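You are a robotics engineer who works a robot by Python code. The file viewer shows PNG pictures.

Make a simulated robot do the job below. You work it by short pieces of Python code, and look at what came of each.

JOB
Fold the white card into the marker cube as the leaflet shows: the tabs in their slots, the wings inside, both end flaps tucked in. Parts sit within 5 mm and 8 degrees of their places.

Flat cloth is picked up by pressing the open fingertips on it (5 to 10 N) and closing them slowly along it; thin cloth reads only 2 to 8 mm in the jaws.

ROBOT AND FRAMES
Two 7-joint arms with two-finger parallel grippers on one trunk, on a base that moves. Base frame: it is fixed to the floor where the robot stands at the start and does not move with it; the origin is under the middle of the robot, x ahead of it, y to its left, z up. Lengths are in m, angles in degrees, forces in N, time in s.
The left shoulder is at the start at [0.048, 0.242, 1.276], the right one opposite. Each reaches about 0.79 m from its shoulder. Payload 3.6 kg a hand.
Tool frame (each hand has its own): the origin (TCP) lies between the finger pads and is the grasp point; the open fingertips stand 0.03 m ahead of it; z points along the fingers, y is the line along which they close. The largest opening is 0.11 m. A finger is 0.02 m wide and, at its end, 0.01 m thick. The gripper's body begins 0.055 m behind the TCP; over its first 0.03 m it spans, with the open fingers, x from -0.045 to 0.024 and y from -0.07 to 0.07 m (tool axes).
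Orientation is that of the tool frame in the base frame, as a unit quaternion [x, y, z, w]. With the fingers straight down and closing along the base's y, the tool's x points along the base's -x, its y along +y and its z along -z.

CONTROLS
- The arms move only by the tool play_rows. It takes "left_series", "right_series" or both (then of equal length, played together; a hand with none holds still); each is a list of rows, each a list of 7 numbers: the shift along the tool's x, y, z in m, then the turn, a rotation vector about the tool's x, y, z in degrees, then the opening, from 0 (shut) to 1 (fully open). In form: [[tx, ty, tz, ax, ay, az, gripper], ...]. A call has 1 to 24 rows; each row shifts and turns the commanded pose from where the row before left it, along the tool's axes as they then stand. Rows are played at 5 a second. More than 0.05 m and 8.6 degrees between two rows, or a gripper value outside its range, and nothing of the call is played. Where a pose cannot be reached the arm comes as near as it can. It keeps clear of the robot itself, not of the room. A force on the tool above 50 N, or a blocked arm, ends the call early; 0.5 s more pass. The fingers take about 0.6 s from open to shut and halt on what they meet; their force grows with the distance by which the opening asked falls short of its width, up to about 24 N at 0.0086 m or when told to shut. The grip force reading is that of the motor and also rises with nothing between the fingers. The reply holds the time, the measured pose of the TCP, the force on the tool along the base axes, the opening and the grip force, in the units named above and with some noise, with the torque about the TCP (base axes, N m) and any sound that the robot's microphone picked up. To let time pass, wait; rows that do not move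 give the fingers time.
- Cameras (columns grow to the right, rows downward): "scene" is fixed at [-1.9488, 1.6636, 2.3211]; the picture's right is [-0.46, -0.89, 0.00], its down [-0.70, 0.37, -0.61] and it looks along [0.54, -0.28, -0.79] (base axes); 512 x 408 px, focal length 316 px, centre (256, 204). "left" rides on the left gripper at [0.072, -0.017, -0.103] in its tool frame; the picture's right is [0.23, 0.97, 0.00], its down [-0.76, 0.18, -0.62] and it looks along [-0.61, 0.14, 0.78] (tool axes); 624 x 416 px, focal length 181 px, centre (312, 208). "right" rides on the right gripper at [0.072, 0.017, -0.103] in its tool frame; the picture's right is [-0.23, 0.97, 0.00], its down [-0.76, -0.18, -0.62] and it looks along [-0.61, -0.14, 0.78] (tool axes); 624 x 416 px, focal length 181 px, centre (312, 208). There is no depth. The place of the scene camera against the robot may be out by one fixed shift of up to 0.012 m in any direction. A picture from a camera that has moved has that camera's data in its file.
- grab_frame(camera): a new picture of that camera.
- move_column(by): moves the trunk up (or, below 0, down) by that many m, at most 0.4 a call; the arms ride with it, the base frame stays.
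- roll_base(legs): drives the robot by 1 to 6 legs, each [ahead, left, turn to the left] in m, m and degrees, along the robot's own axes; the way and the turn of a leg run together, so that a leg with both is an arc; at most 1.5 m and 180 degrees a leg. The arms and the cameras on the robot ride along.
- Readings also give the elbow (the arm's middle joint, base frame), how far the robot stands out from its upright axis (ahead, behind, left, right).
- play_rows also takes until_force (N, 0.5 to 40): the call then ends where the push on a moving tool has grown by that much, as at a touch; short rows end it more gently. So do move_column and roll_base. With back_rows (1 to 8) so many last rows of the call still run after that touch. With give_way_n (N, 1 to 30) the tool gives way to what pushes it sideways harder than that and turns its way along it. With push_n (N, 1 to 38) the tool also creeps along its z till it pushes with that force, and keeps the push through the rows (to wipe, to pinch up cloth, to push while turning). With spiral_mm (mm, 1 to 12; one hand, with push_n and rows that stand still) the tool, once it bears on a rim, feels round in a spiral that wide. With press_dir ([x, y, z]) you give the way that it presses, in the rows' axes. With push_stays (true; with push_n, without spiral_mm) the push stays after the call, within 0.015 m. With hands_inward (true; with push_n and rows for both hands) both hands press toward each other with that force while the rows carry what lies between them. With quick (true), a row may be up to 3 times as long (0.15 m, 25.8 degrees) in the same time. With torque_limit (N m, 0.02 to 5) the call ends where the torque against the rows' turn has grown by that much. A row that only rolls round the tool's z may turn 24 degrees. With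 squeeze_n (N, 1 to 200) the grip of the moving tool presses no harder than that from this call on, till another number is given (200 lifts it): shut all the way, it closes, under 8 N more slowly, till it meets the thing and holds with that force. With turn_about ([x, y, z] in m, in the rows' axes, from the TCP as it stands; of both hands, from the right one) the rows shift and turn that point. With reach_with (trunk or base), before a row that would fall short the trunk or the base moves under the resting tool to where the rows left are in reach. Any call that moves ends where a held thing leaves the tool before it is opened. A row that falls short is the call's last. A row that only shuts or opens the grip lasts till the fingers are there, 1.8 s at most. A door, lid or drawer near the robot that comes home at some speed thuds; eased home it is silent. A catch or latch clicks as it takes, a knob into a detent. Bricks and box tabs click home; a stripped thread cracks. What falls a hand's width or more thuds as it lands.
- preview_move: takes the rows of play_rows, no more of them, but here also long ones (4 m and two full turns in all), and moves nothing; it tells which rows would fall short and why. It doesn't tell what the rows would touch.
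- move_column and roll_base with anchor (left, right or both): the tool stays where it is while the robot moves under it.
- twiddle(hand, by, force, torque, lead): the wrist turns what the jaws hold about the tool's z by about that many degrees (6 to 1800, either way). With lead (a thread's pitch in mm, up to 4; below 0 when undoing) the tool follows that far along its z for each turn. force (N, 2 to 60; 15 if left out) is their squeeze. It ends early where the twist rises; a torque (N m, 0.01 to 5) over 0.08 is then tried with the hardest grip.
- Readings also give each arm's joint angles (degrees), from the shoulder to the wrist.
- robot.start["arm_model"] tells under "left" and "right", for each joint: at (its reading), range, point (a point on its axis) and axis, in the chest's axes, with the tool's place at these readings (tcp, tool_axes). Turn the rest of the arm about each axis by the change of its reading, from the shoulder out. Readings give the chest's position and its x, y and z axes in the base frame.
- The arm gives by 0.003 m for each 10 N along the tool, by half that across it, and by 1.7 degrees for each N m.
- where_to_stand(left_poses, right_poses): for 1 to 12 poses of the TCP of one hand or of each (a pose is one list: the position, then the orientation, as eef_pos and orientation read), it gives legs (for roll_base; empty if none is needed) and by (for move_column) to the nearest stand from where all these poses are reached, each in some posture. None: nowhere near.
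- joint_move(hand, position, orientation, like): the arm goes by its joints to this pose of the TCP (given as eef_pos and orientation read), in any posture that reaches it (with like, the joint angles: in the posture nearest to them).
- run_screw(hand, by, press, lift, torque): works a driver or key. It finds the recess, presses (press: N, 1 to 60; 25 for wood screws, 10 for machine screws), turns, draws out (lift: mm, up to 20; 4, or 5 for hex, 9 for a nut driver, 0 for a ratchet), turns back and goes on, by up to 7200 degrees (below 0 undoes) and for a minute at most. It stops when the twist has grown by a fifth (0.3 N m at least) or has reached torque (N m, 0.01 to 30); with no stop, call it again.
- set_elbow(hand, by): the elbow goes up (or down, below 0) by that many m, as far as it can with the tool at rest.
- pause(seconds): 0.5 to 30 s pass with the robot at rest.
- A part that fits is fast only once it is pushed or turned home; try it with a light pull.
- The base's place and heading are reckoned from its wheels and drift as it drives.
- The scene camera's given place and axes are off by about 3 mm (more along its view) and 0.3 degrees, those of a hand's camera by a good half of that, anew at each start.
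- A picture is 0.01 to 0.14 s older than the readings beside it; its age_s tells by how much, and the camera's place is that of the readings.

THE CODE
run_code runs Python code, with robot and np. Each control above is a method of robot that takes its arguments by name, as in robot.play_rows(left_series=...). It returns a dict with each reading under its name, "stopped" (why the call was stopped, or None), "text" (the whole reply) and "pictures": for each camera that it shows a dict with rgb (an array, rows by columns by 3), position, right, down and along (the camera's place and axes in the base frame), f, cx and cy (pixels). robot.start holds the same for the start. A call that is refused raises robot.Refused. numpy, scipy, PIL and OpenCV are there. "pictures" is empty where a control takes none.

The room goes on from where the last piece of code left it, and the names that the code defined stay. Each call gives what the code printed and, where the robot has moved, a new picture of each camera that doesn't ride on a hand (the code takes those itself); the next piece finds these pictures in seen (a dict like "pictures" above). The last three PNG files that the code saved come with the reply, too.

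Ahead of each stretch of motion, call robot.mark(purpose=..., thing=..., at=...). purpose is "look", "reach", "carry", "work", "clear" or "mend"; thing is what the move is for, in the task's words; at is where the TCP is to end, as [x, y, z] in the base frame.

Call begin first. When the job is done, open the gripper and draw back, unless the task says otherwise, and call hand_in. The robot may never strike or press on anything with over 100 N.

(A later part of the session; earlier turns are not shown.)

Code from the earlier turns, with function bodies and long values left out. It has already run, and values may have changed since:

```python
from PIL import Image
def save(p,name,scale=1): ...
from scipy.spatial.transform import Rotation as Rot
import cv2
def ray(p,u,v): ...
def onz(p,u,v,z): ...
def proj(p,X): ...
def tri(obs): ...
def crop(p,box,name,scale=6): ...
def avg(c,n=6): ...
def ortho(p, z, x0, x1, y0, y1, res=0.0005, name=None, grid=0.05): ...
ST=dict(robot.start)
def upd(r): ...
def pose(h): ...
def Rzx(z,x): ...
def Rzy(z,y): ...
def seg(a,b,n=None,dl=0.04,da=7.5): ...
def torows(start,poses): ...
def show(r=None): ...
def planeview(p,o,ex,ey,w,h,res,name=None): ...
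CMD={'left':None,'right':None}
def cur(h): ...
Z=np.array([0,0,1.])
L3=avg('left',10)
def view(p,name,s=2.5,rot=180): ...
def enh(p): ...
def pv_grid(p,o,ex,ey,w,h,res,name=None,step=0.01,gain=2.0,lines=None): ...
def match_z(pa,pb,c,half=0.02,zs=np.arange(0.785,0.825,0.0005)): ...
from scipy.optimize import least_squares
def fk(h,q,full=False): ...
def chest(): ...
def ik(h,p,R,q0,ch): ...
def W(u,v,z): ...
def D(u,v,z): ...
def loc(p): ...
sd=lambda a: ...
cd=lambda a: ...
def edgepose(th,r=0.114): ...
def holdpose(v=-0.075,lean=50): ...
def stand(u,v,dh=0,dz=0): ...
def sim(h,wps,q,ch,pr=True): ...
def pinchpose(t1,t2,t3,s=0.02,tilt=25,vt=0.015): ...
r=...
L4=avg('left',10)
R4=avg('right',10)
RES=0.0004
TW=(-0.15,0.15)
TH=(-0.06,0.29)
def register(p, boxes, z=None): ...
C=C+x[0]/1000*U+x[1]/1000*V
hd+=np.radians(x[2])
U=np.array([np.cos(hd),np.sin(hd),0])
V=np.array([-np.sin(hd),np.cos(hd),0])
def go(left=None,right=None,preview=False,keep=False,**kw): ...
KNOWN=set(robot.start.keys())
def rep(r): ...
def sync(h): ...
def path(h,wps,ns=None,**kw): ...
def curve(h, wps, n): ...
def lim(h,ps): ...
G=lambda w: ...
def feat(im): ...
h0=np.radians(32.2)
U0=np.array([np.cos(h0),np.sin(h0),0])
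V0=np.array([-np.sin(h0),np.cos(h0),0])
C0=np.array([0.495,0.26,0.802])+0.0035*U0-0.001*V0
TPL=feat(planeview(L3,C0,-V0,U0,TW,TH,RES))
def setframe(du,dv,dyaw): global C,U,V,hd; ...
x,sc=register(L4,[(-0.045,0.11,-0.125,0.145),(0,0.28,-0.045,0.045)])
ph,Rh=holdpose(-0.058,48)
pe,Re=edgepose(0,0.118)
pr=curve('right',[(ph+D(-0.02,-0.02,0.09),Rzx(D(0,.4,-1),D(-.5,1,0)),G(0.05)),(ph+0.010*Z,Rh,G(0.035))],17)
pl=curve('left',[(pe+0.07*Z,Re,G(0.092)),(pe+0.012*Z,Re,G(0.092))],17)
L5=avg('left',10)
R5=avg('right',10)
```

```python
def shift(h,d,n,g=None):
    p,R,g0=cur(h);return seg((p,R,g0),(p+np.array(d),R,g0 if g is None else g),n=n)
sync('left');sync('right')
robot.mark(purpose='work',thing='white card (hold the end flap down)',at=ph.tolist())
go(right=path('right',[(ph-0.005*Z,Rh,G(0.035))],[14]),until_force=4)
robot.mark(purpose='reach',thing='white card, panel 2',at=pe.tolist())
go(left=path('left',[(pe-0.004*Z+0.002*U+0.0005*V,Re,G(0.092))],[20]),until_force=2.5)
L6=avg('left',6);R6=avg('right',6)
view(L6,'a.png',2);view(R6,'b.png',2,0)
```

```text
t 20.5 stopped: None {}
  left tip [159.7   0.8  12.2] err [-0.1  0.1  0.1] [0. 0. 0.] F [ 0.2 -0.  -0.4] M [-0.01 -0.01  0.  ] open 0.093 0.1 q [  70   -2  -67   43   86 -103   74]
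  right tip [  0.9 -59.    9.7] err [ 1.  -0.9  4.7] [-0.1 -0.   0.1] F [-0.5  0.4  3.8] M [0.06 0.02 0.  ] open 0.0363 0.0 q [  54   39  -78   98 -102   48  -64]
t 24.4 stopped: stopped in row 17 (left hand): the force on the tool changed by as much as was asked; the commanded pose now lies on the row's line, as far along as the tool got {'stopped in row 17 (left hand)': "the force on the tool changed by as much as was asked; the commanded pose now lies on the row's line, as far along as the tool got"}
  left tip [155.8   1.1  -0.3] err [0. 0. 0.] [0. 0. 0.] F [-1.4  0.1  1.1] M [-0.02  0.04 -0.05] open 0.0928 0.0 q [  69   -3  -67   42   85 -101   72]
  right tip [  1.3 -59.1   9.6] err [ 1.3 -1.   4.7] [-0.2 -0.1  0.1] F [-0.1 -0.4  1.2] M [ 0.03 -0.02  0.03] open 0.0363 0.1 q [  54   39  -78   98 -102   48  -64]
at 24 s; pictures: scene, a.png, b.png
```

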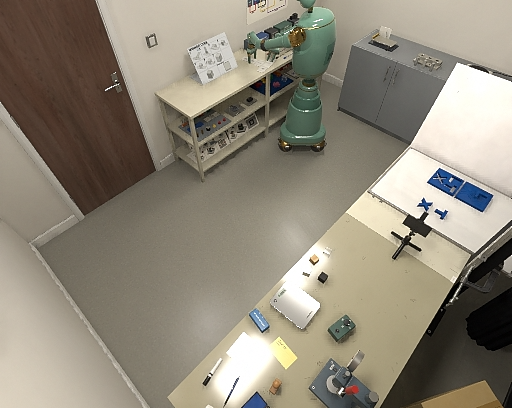

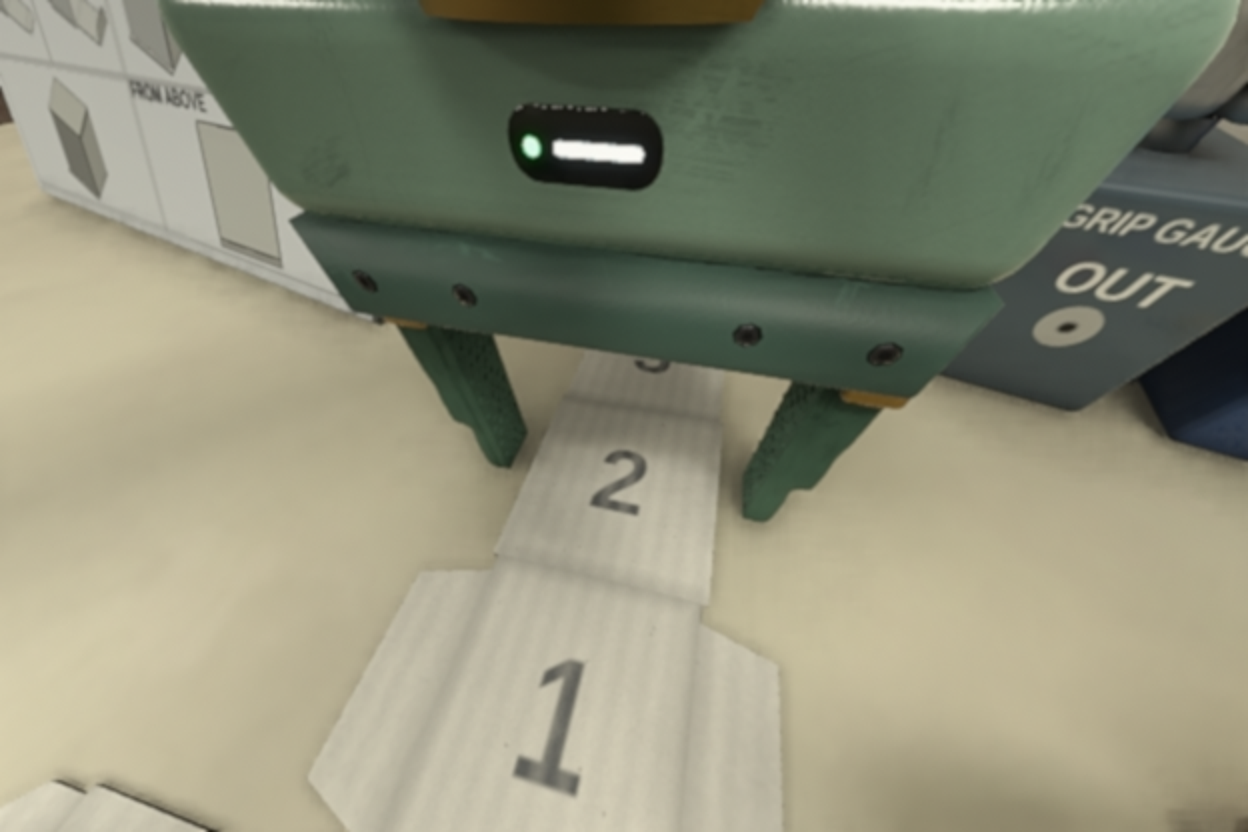

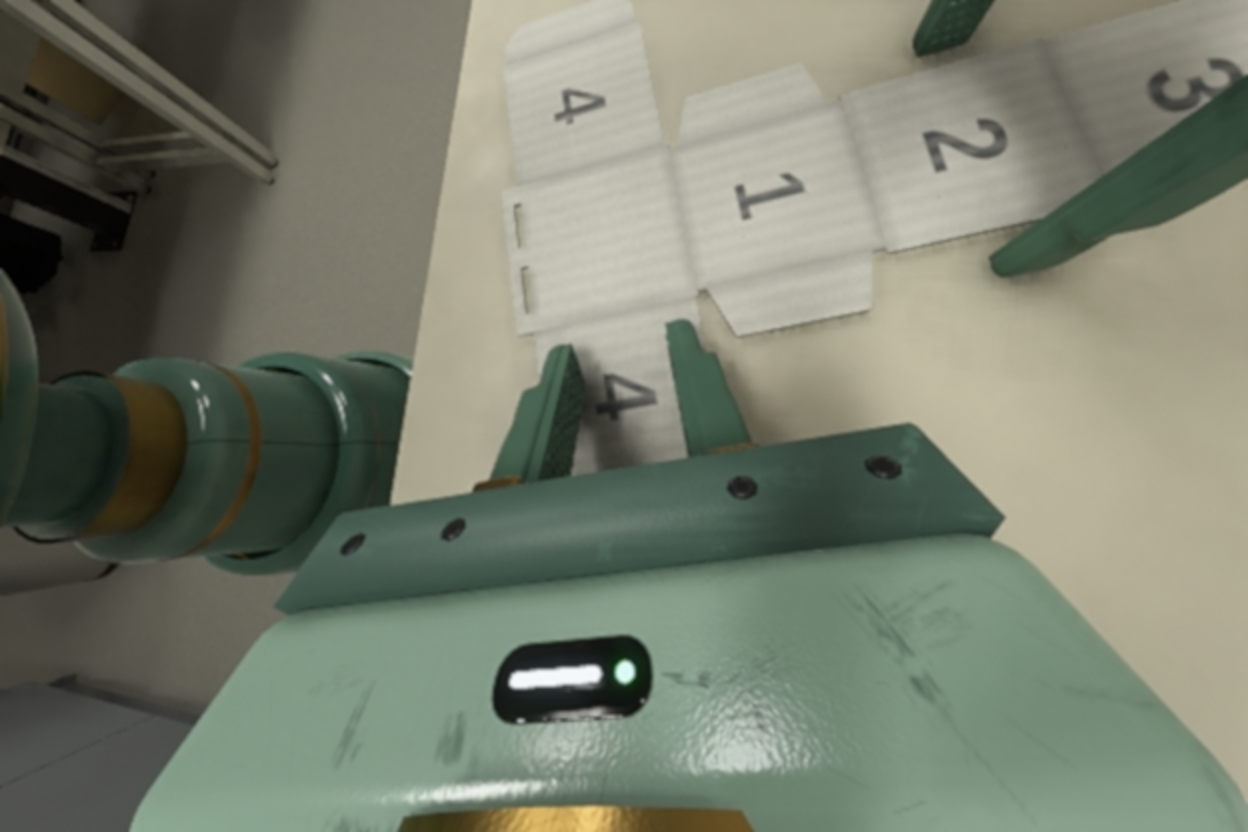

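```python
print(np.degrees((pose('left')[1]*Re.inv()).as_rotvec()).round(2))
robot.mark(purpose='work',thing='white card (hold the end flap down)',at=list(ST['right_eef_pos']))
pd=pose('right')[1].inv().apply(-Z)
go(right=[cur('right')]*3,push_n=9,push_stays=True,press_dir=pd.tolist())
robot.mark(purpose='reach',thing='white card, panel 2',at=list(ST['left_eef_pos']))
p,R,g=cur('left')
go(left=[(p,R,0.0)]*3,squeeze_n=10)
L7=avg('left',6);R7=avg('right',6)
view(L7,'a.png',2);view(R7,'b.png',2,0)
print(register(L7,[(0.07,0.135,-0.07,0.07),(0.07,0.2,-0.02,0.02)]),register(R7,[(-0.05,0.14,-0.04,0.12)]),register(R5,[(-0.05,0.14,-0.04,0.12)]))
```

```text
[-0.06  0.22 -0.06]
t 25.2 stopped: None {'left_mean force': [0.0, 0.19, 0.76], 'right_mean force': [-0.22, 0.08, 5.64], 'right_still pressing with': 9}
  left tip [155.7   1.3  -0.3] err [-0.   0.1  0. ] [ 0.  -0.   0.1] F [0.4 0.1 1.3] M [-0.06 -0.02 -0.01] open 0.0928 0.0 q [  69   -3  -67   41   85 -101   72]
  right tip [  1.8 -57.3   9.3] err [1.8 0.6 4.2] [ 0.1 -0.1  0.2] F [0.5 0.3 7.9] M [0.13 0.01 0.04] open 0.0363 0.1 q [  54   39  -78   97 -101   48  -64]
t 26.9 stopped: None {'left_mean force': [-0.08, 0.09, 1.14], 'right_mean force': [-0.04, 0.21, 8.49], 'right_still pressing with': 9}
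  left tip [155.4   0.9  -0.3] err [-0.4 -0.2  0. ] [-0.  -0.1  0.1] F [0.  0.9 0.3] M [-0.01  0.03  0.03] open 0.0752 9.0 q [  69   -2  -67   42   85 -101   72]
  right tip [  1.4 -57.5   9.3] err [1.5 0.4 4.2] [0.2 0.  0.1] F [-0.6 -0.3  7.8] M [0.13 0.   0.02] open 0.0363 0.1 q [  54   39  -78   97 -101   48  -64]
(array([ 1.27,  0.84, -0.1 , -0.48]), np.float32(0.76)) (array([-1.46,  3.31, -0.48,  1.35]), np.float32(0.94)) (array([-1.64,  4.48, -0.19,  1.51]), np.float32(0.95))
at 27 s; pictures: scene, a.png, b.png
```

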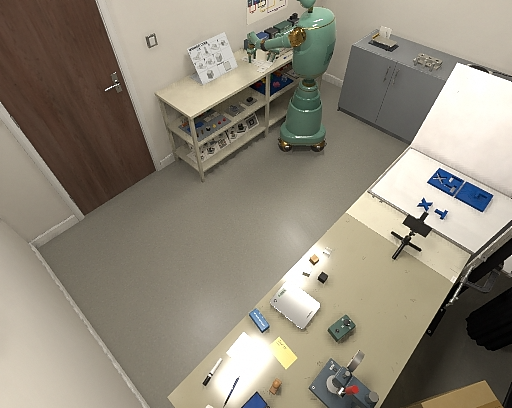

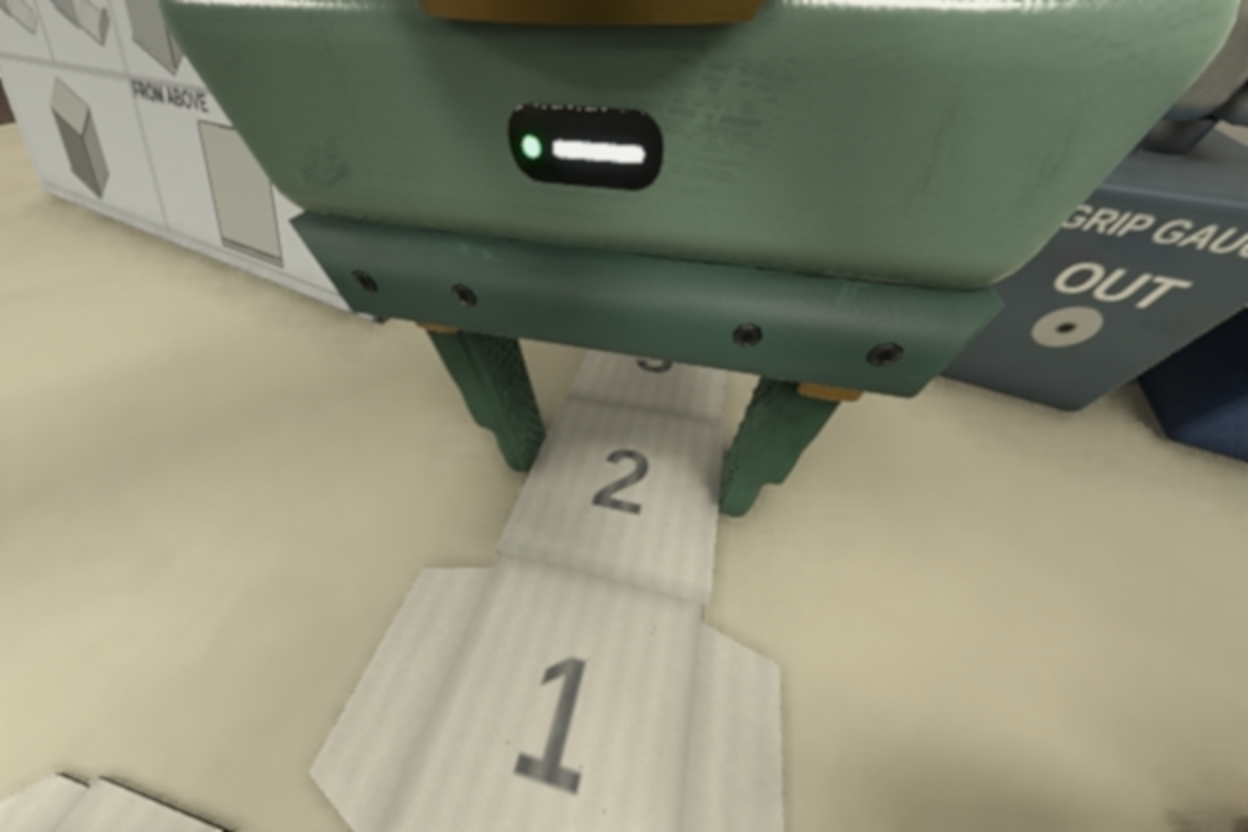

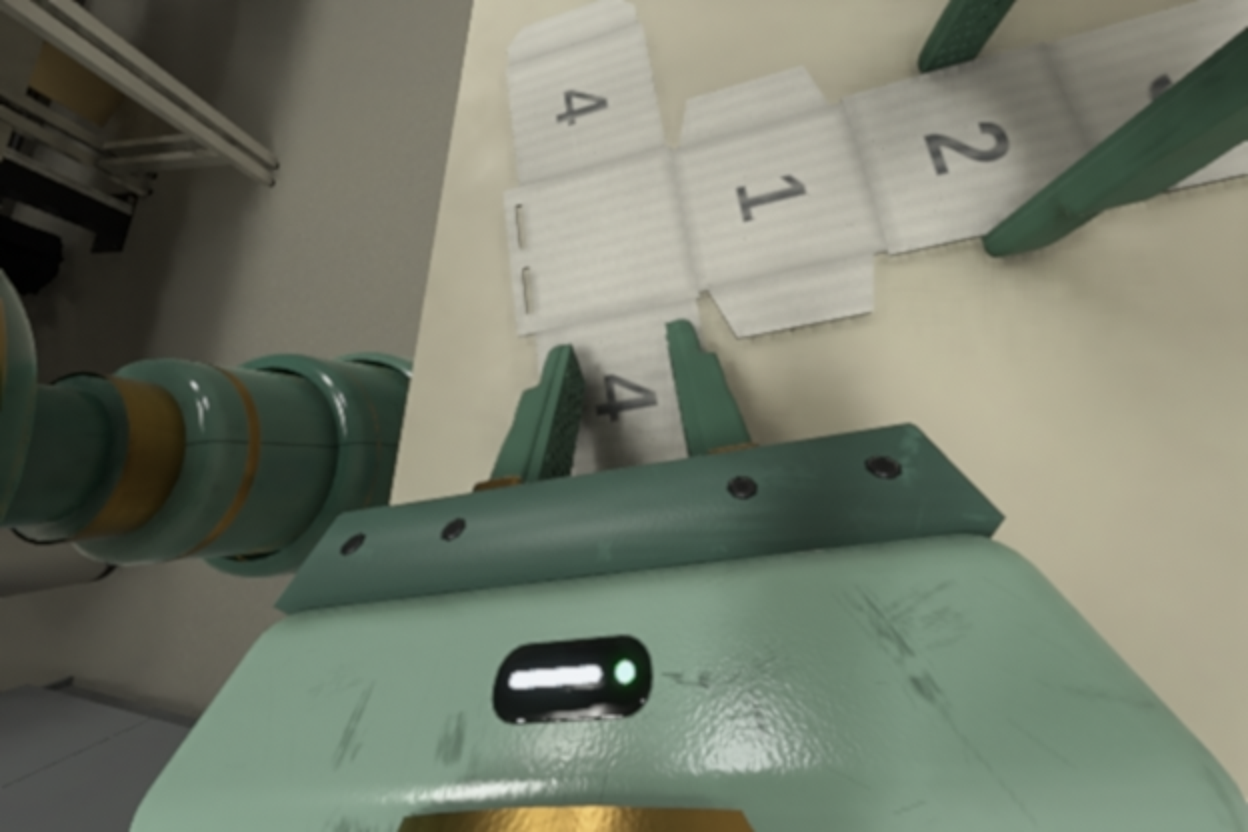

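```python
def rotabout(ps,c,axis,ang):
    Q=Rot.from_rotvec(np.array(axis)*np.radians(ang));return (c+Q.apply(ps[0]-c),Q*ps[1],ps[2])
E0=cur('left');H1=W(0.0390,0,0.0008)
robot.mark(purpose='work',thing='white card: fold 1, strip up',at=rotabout(E0,H1,-V,96)[0].tolist())
go(left=[rotabout(E0,H1,-V,a) for a in [1.5,4,8,12,16,20,24,28,32]])
L8=avg('left',4);R8=avg('right',4)
view(L8,'a.png',2);view(R8,'b.png',2,0)
```

```text
t 29.2 stopped: None {'right_still pressing with': 9}
  left tip [137.8   1.   63.1] err [-1.1 -0.2  1.2] [-0.  -0.7  0.2] F [2.3 0.5 1. ] M [ 0.03 -0.1  -0.09] open 0.0752 9.0 q [  63   15  -74   92   58 -103  103]
  right tip [  2.2 -58.1   9.5] err [ 2.2 -0.2  4.4] [ 0.1 -0.   0.1] F [ 1.  -0.6  9.3] M [ 0.15  0.03 -0.01] open 0.0363 0.1 q [  54   39  -78   97 -101   48  -65]
at 29 s; pictures: scene, a.png, b.png
```

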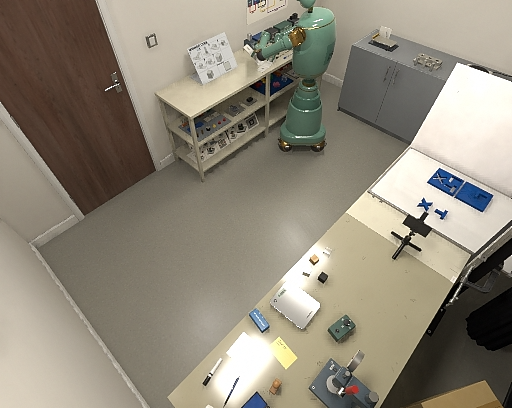

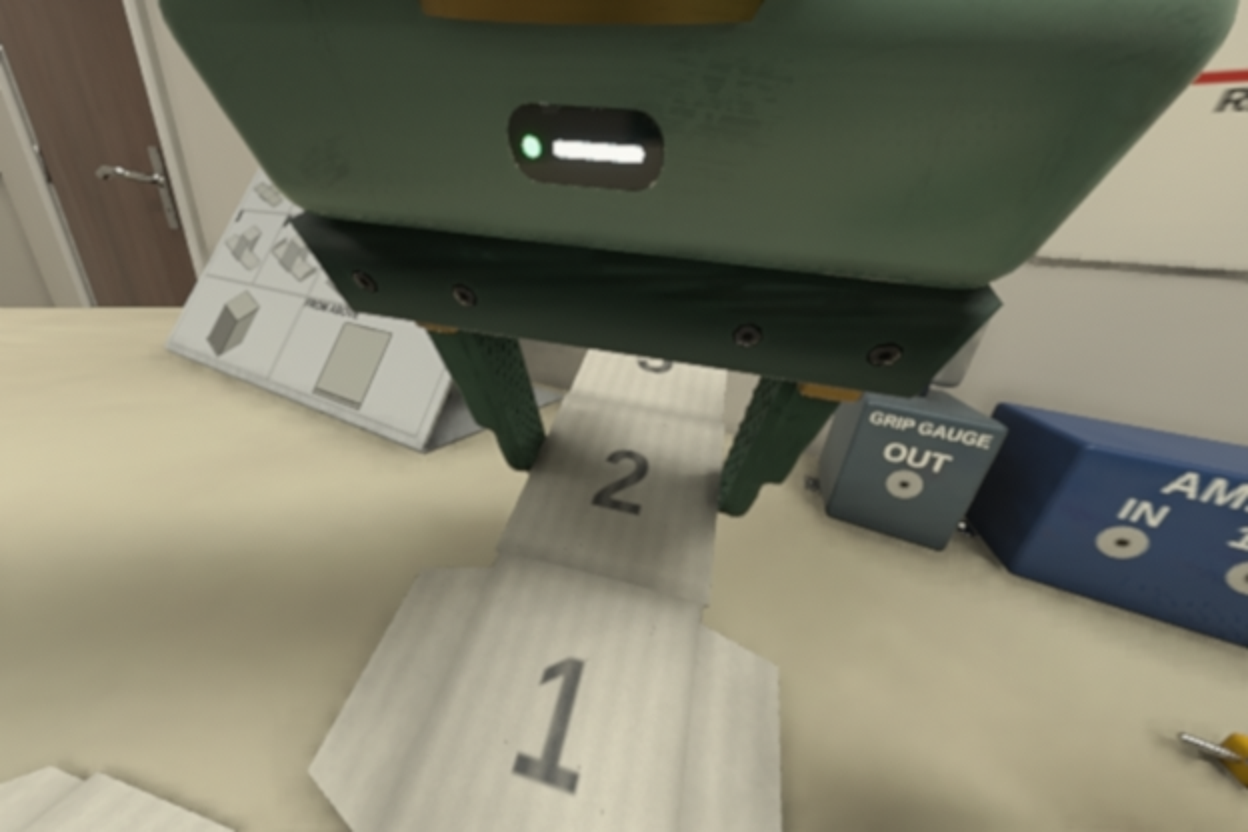

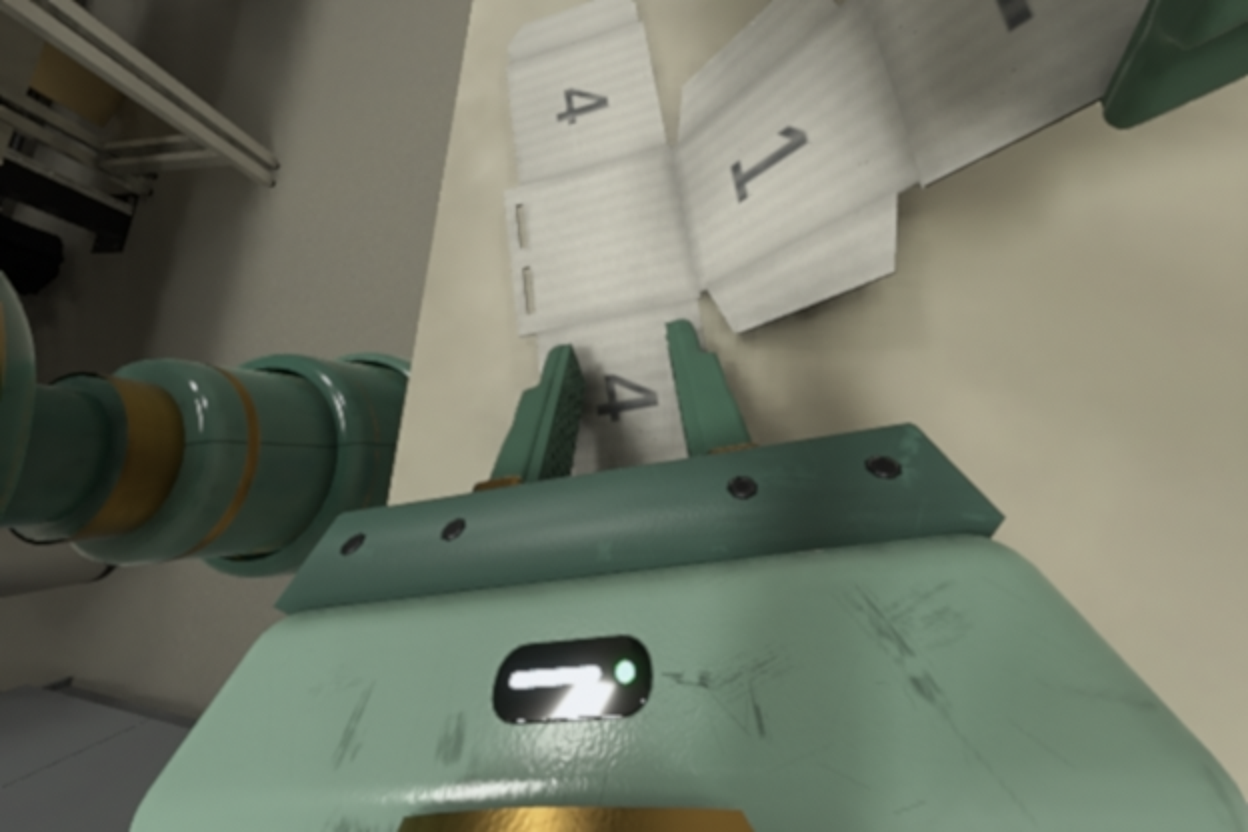

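```python
ps=[rotabout(E0,H1,-V,a) for a in list(np.linspace(36,90,13))+[93,95]]
go(left=ps,preview=True)
go(left=ps)
L9=avg('left',4);R9=avg('right',4)
view(L9,'a.png',2);view(R9,'b.png',2,0)
crop(avg('scene',4),(215,5,335,95),'c.png',8)
```

```text
preview 15 every row is in reach
t 32.5 stopped: None {'right_still pressing with': 9}
  left tip [ 27.7   1.1 118.1] err [-2.2 -0.1  0.6] [-0.2 -0.5  0.1] F [0.1 0.3 1.6] M [ 0.05 -0.07 -0.12] open 0.0752 9.4 q [  47   18 -103  106  -15 -124  142]
  right tip [  1.2 -57.8   9.4] err [1.1 0.2 4.3] [ 0.1 -0.3 -0. ] F [ 0.  -0.1 10.2] M [0.14 0.05 0.01] open 0.0363 0.1 q [  54   39  -78   97 -101   48  -64]
at 33 s; pictures: scene, a.png, b.png, c.png
```

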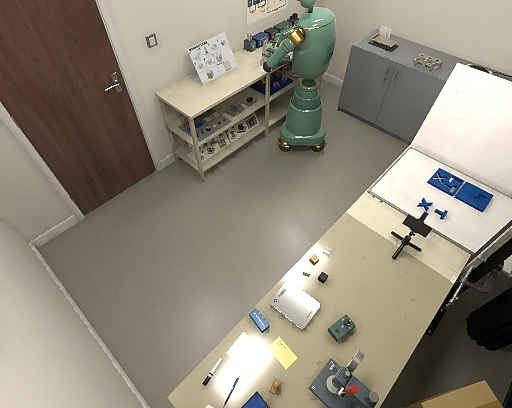

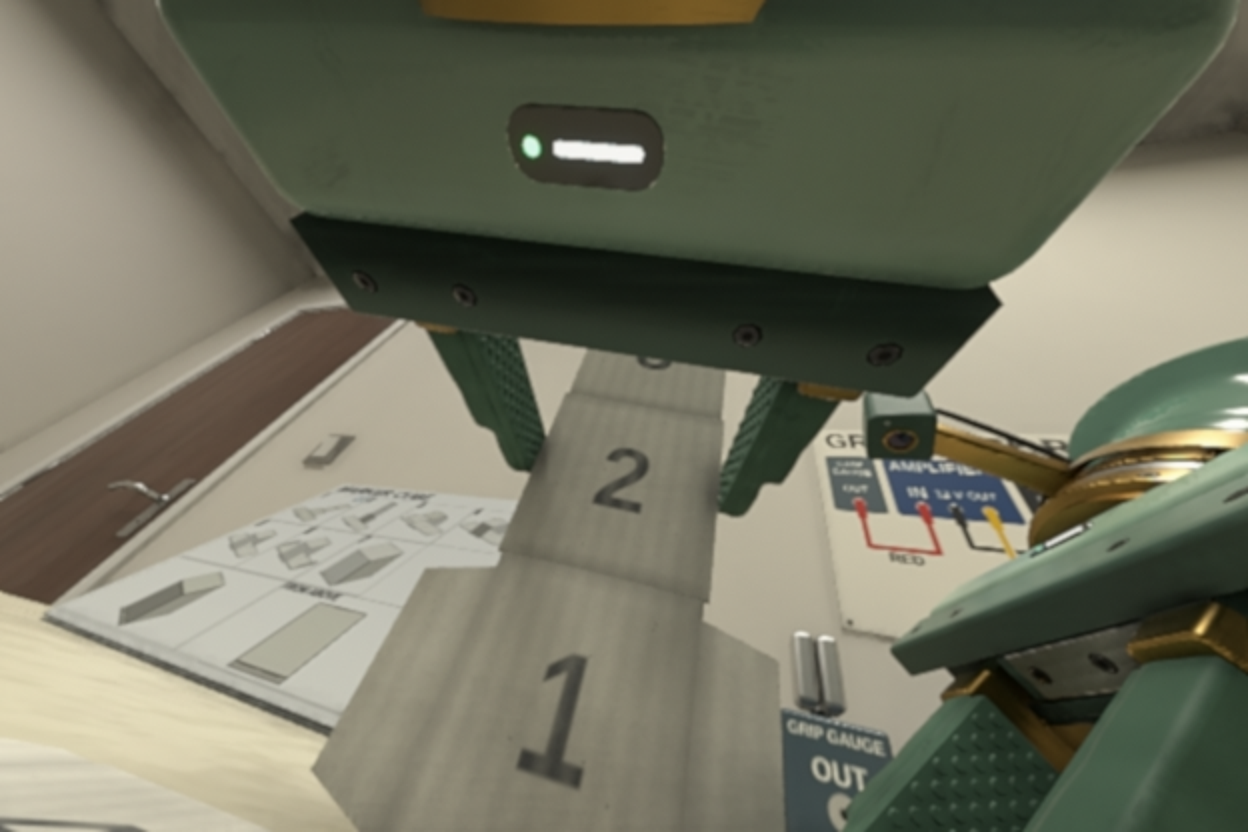

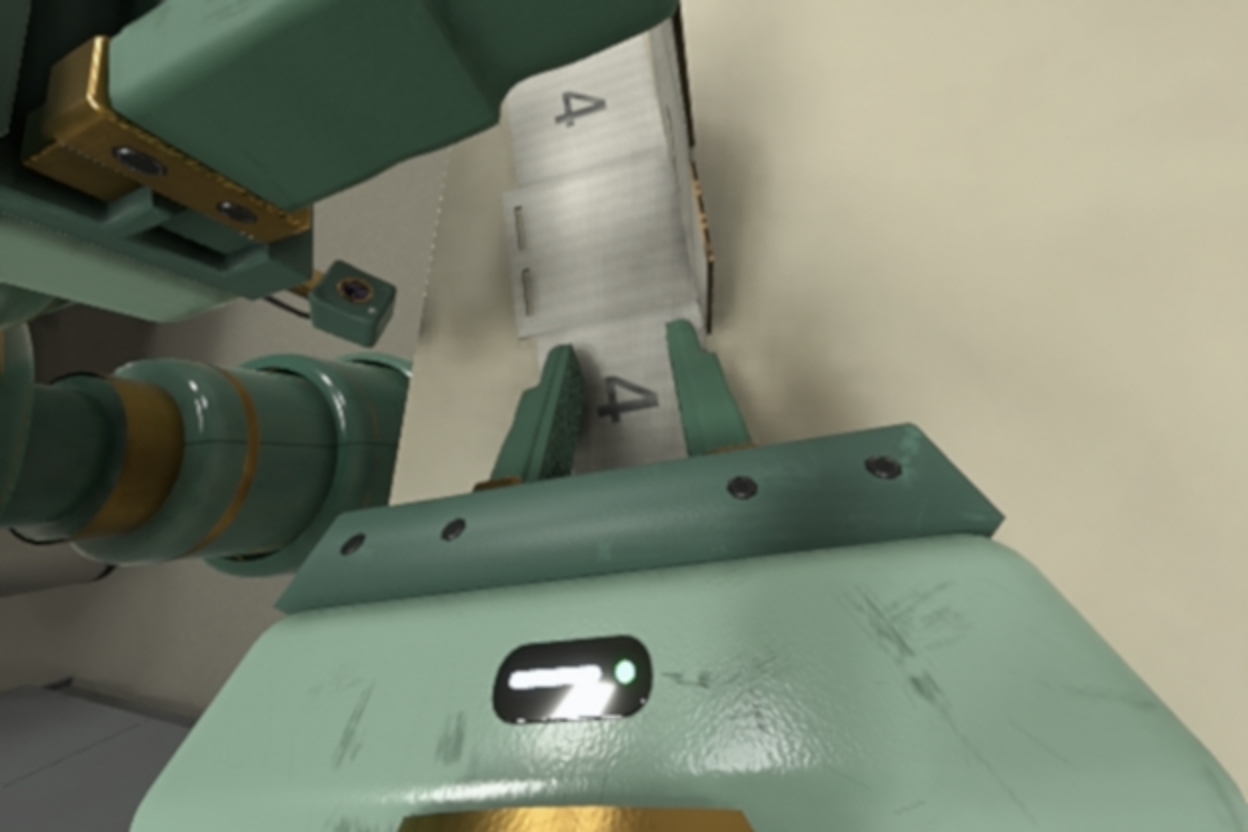

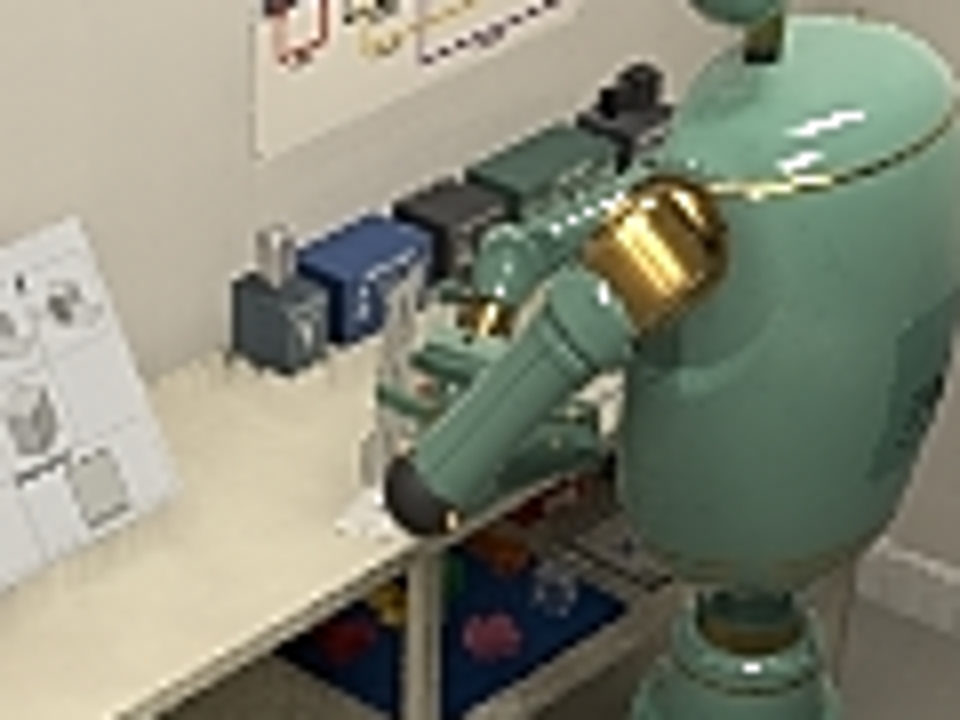

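```python
p,R,g=cur('left')
robot.mark(purpose='clear',thing='white card, panel 2',at=p.tolist())
go(left=[(p,R,G(0.080)),(p-0.003*U,R,G(0.086)),(p-0.012*U+0.004*Z,R,G(0.086))])
L10=avg('left',6);R10=avg('right',6)
def cardpolys(t1=0,t2=0,t3=0,wl=0,wr=0,fl=0,fr=0,ll=0,lr=0):
    e=lambda a:np.array([cd(a),0,sd(a)]);n=lambda a:np.array([-sd(a),0,cd(a)]);y=np.array([0,1.,0]);o={}
    o['base']=np.array([[-45,-38,0],[38,-38,0],[38,38,0],[-45,38,0.]])
    for s in (1,-1): o['slot%d'%s]=np.array([[-39.7,5*s,0],[-35.3,5*s,0],[-35.3,30*s,0],[-39.7,30*s,0]])
    h1=np.array([38.,0,0]);h2=h1+76*e(t1);h3=h2+76*e(t1+t2);a=t1+t2+t3
    o['p1']=np.array([h1-35.5*y,h2-35.5*y,h2+35.5*y,h1+35.5*y]);o['p2']=np.array([h2-38*y,h3-38*y,h3+38*y,h2+38*y])
    o['p3']=np.array([h3+l*e(a)+w*y for l,w in [(0,-37),(75,-37),(75,-29),(77.5,-27),(77.5,-8),(75,-6),(75,6),(77.5,8),(77.5,27),(75,29),(75,37),(0,37)]])
    for s,w,f,l,k in ((1,wl,fl,ll,'l'),(-1,wr,fr,lr,'r')):
        d=s*y*cd(w)+n(t1)*sd(w)
        o['w'+k]=np.array([h1+35.5*s*y+a_*e(t1)+b*d for a_,b in [(4,0),(12,24.5),(64.5,24.5),(70,0)]])
        m=lambda a:np.array([0,s*cd(a),sd(a)]);x=np.array([1.,0,0]);f0=38*s*y;f1=f0+74*m(f)
        o['f'+k]=np.array([f0-37*x,f0+37*x,f1+37*x,f1-37*x])
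        o['l'+k]=np.array([f1+a_*x+b*m(f+l) for a_,b in [(-35,0),(-35,12),(-25,22),(25,22),(35,12),(35,0)]])
    return {k:v/1000+[0,0,0.0007] for k,v in o.items()}
def Wv(P): return np.array([W(*q) for q in P])
def overlay(p,polys,name,box=(0,0,624,416),s=2,rot=0,T=None,gain=1):
    a=np.clip(np.asarray(p['rgb'])*gain,0,255).astype(np.uint8)
    im=Image.fromarray(a).crop(box);im=np.array(im.resize((im.width*s,im.height*s),Image.BICUBIC))
    for k,P in polys.items():
        X=Wv(P) if T is None else T(P)
        X=np.concatenate([np.linspace(X[i],X[(i+1)%len(X)],max(2,int(np.linalg.norm(X[i]-X[(i+1)%len(X)])/0.003))) for i in range(len(X))])
        X=X[(X-p['position'])@p['along']>0.01]
        for uv in (proj(p,X)-box[:2])*s:
            if abs(uv).max()<5000: cv2.circle(im,(int(uv[0]),int(uv[1])),1,(255,0,0),-1)
    Image.fromarray(im).rotate(rot,expand=True).save(name)
# calibration
def corr(p,x):
    q=dict(p);B=np.stack([p['right'],p['down'],p['along']],1);q['position']=p['position']+B@x[:3]/1000
    B=B@Rot.from_rotvec(np.radians(x[3:6])).as_matrix();q['right'],q['down'],q['along']=B.T;return q
pts=[(-.037,.017),(-.037,-.012),(0,.075),(0,-.075),(.077,0),(.153,0),(.229,0),(.039,.04),(.039,-.04),(.105,.05),(.105,-.05),(.028,.124),(-.028,.124),(.028,-.124)]
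obs=[]
for cam,p,nm in [(0,L4,'L4'),(0,L5,'L5'),(0,L6,'L6'),(1,R4,'R4'),(1,R5,'R5'),(1,R6,'R6')]:
    im=feat(planeview(p,C,-V,U,TW,TH,RES));o=[]
    for j,(u,v) in enumerate(pts):
        r_,c_=int(round((TH[1]-u)/RES)),int(round((-v-TW[0])/RES));k=38;s=18
        m=cv2.matchTemplate(im[r_-k-s:r_+k+s,c_-k-s:c_+k+s],TPL[r_-k:r_+k,c_-k:c_+k],cv2.TM_CCOEFF_NORMED)
        m=cv2.resize(m,None,fx=5,fy=5,interpolation=cv2.INTER_CUBIC);i=np.unravel_index(m.argmax(),m.shape)
        if m.max()>0.85:
            du,dv=-((i[0]-2)/5-s)*RES,-((i[1]-2)/5-s)*RES;obs.append((cam,p,j,proj(p,C+(u+du)*U+(v+dv)*V)));o.append((j,round(du*1e3,1),round(dv*1e3,1)))
    print(nm,np.array(o).tolist())
def f(x):
    P=np.array(pts)+x[12:].reshape(-1,2)/1000;r=[]
    for cam,p,j,uv in obs: r+=list((proj(corr(p,x[6*cam:6*cam+6]),W(*P[j],0.0013))-uv)/0.35)
    return np.r_[r,x[:12]/np.tile([1.7,1.7,2.5,.17,.17,.17],2),x[12:]/3]
s=least_squares(f,np.zeros(12+2*len(pts)),loss='soft_l1');print(s.x[:12].round(2).reshape(2,6),s.x[12:].round(1).reshape(-1,2).tolist(),np.std(s.fun[:2*len(obs)])*.35)
CAL={'left':s.x[:6],'right':s.x[6:12]}
overlay(corr(L10,CAL['left']),cardpolys(75),'a.png',rot=180);overlay(corr(R10,CAL['right']),cardpolys(75),'b.png')
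```

```text
t 33.8 stopped: None {'right_still pressing with': 9}
  left tip [ 15.8   2.7 121. ] err [-2.2  1.6 -0.3] [-0.4 -0.1 -0.1] F [-0.3  0.7 -0.6] M [-0.03  0.01  0.  ] open 0.086 0.0 q [  46   19 -102  108  -16 -125  141]
  right tip [  1.7 -57.7   9.5] err [1.6 0.3 4.4] [ 0.1 -0.3 -0. ] F [-0.1  0.6  9.5] M [0.09 0.01 0.  ] open 0.0363 0.1 q [  54   39  -78   97 -101   48  -64]
L4 [[0.0, -0.1, -0.2], [4.0, 0.3, -0.1], [5.0, 0.6, -0.1], [6.0, 1.0, 0.1], [7.0, 0.2, 0.2], [8.0, 0.2, -0.2], [9.0, 0.6, 0.2], [10.0, 0.6, -0.2], [11.0, 0.2, 0.5], [12.0, -0.2, 0.6], [13.0, 0.2, -0.6]]
L5 [[4.0, 0.6, 0.9], [5.0, 0.7, 0.7], [9.0, 0.6, 0.7]]
L6 [[4.0, -0.2, 0.2], [5.0, 0.2, 0.2], [9.0, -0.2, 0.2], [10.0, -0.2, 0.4]]
R4 [[0.0, -3.8, 1.4], [1.0, -4.2, 1.4], [2.0, -4.2, 1.8], [3.0, -4.6, 1.8], [7.0, -3.8, 1.8], [8.0, -4.1, 1.8], [11.0, -3.7, 1.4], [13.0, -4.5, 1.8]]
R5 [[0.0, -2.2, 4.7], [1.0, -2.5, 4.2], [2.0, -1.4, 5.6], [4.0, -0.6, 4.2], [5.0, 0.6, 4.2], [7.0, -1.1, 4.9], [9.0, 0.2, 4.9], [11.0, -0.5, 6.5], [12.0, -2.2, 6.6]]
R6 [[0.0, -3.0, 3.0], [1.0, -3.1, 2.7], [2.0, -2.2, 3.4], [4.0, -1.8, 2.6], [7.0, -2.2, 3.0], [9.0, -1.4, 2.6], [12.0, -2.7, 3.8]]
[[ 0.52 -0.21  0.26  0.08  0.11  0.16]
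 [ 2.48  0.59  0.8  -0.27 -0.3   0.07]] [[-1.0, 1.4], [-1.3, 1.5], [-0.4, 2.0], [-1.2, 1.3], [-0.4, 1.3], [0.1, 1.3], [0.1, 1.1], [-0.5, 1.6], [-0.5, 1.1], [-0.1, 1.5], [-0.6, 1.2], [0.2, 2.3], [-0.9, 2.2], [-0.7, 0.7]] 0.5291171343389335
at 34 s; pictures: scene, a.png, b.png
```

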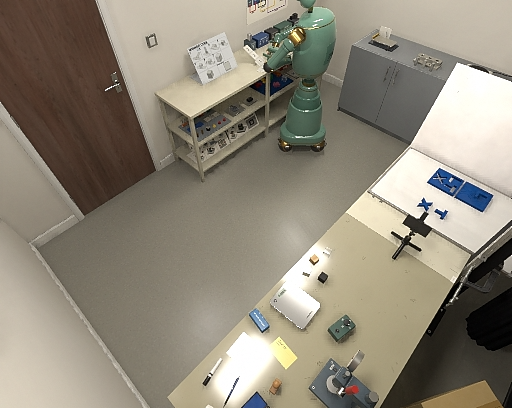

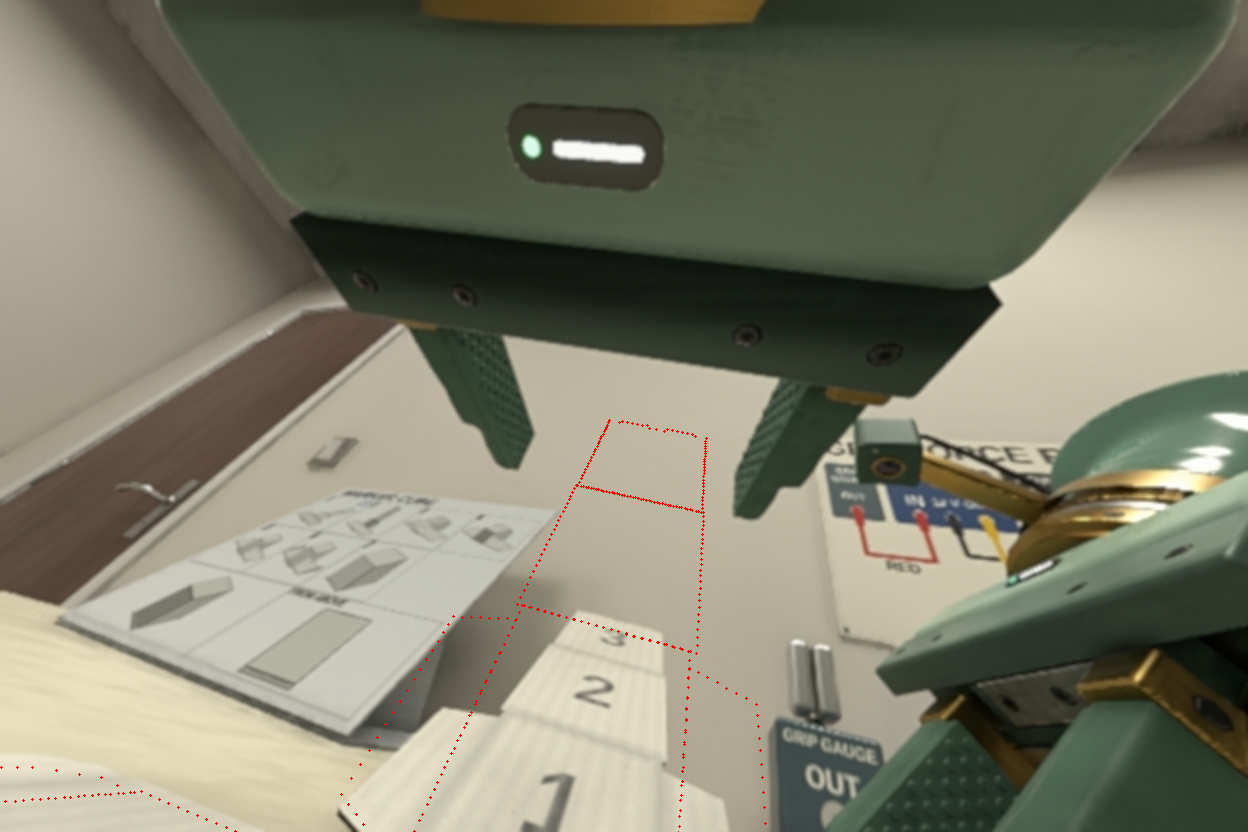

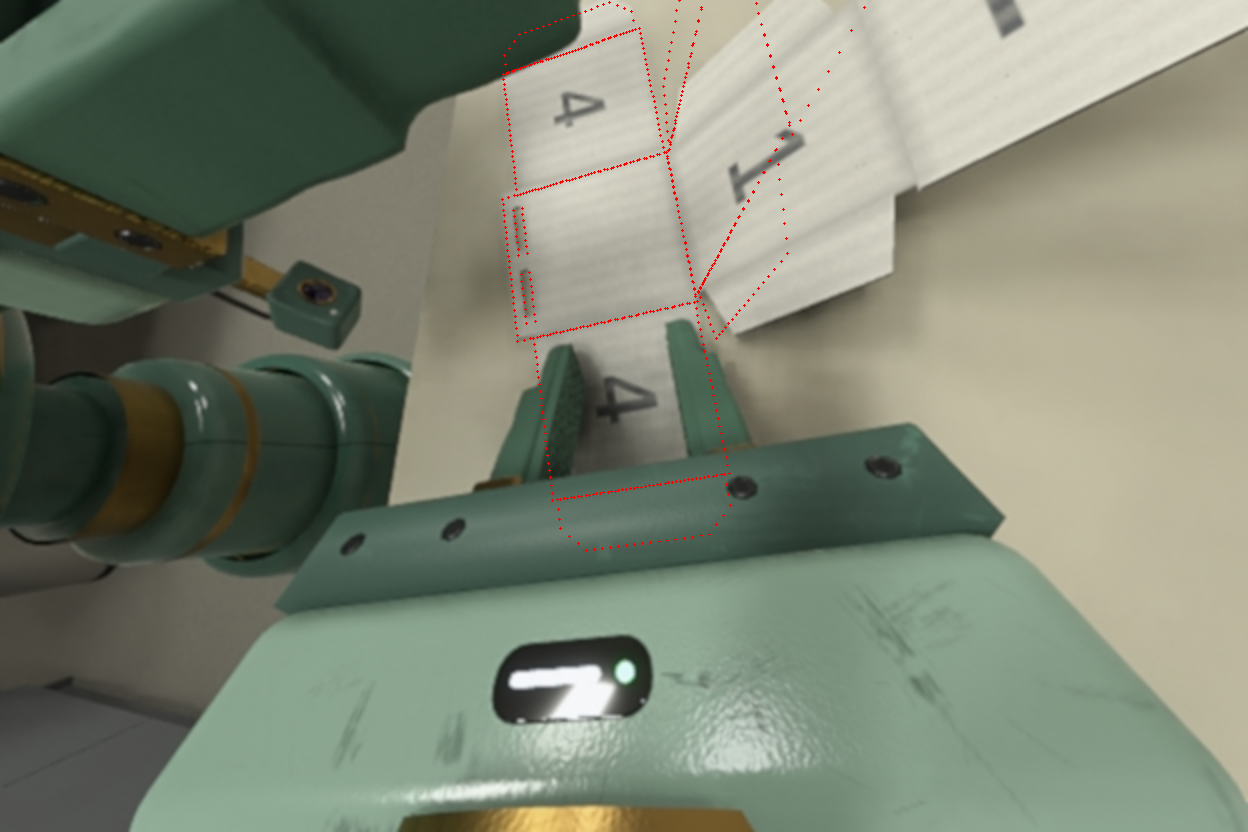

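```python
Lc,Rc=corr(L10,CAL['left']),corr(R10,CAL['right'])
crop(L10,(200,290,380,416),'c.png',7)
o=[(Lc,'p2',3,(502,713)),(Lc,'p2',0,(667,762)),(Lc,'p2',2,(552,643)),(Lc,'p2',1,(665,676)),(Lc,'p3',10,(577,611)),(Lc,'p3',1,(662,634)),(Rc,'p2',0,(918,187)),(Rc,'wr',2,(892,271)),(Rc,'wr',1,(738,333)),(Lc,'wl',2,(441,708)),(Lc,'wr',2,(724,800))]
def f(x):
    P=cardpolys(*x[:3]);return np.concatenate([proj(p,W(*(P[k][i]+[x[3]/1e3,x[4]/1e3,0])))-np.array(uv)/2 for p,k,i,uv in o])
s=least_squares(f,[30,0,0,0,0.]);print(s.x.round(1),s.fun.round(1))
overlay(Lc,cardpolys(*s.x[:3]),'a.png',rot=180);overlay(Rc,cardpolys(*s.x[:3]),'b.png')
```

```text
[91.  33.9 -3.7  2.9 16.5] [ 136.7 -226.9  -39.7 -276.4   89.2 -100.5  -56.4 -133.    54.6   -8.8
  -68.1  -29.2 -109.8  -49.7  -88.9  -33.2  -15.4  -17.   200.5 -232.4
  -97.5 -322.5]
at 34 s; pictures: c.png, a.png, b.png
```

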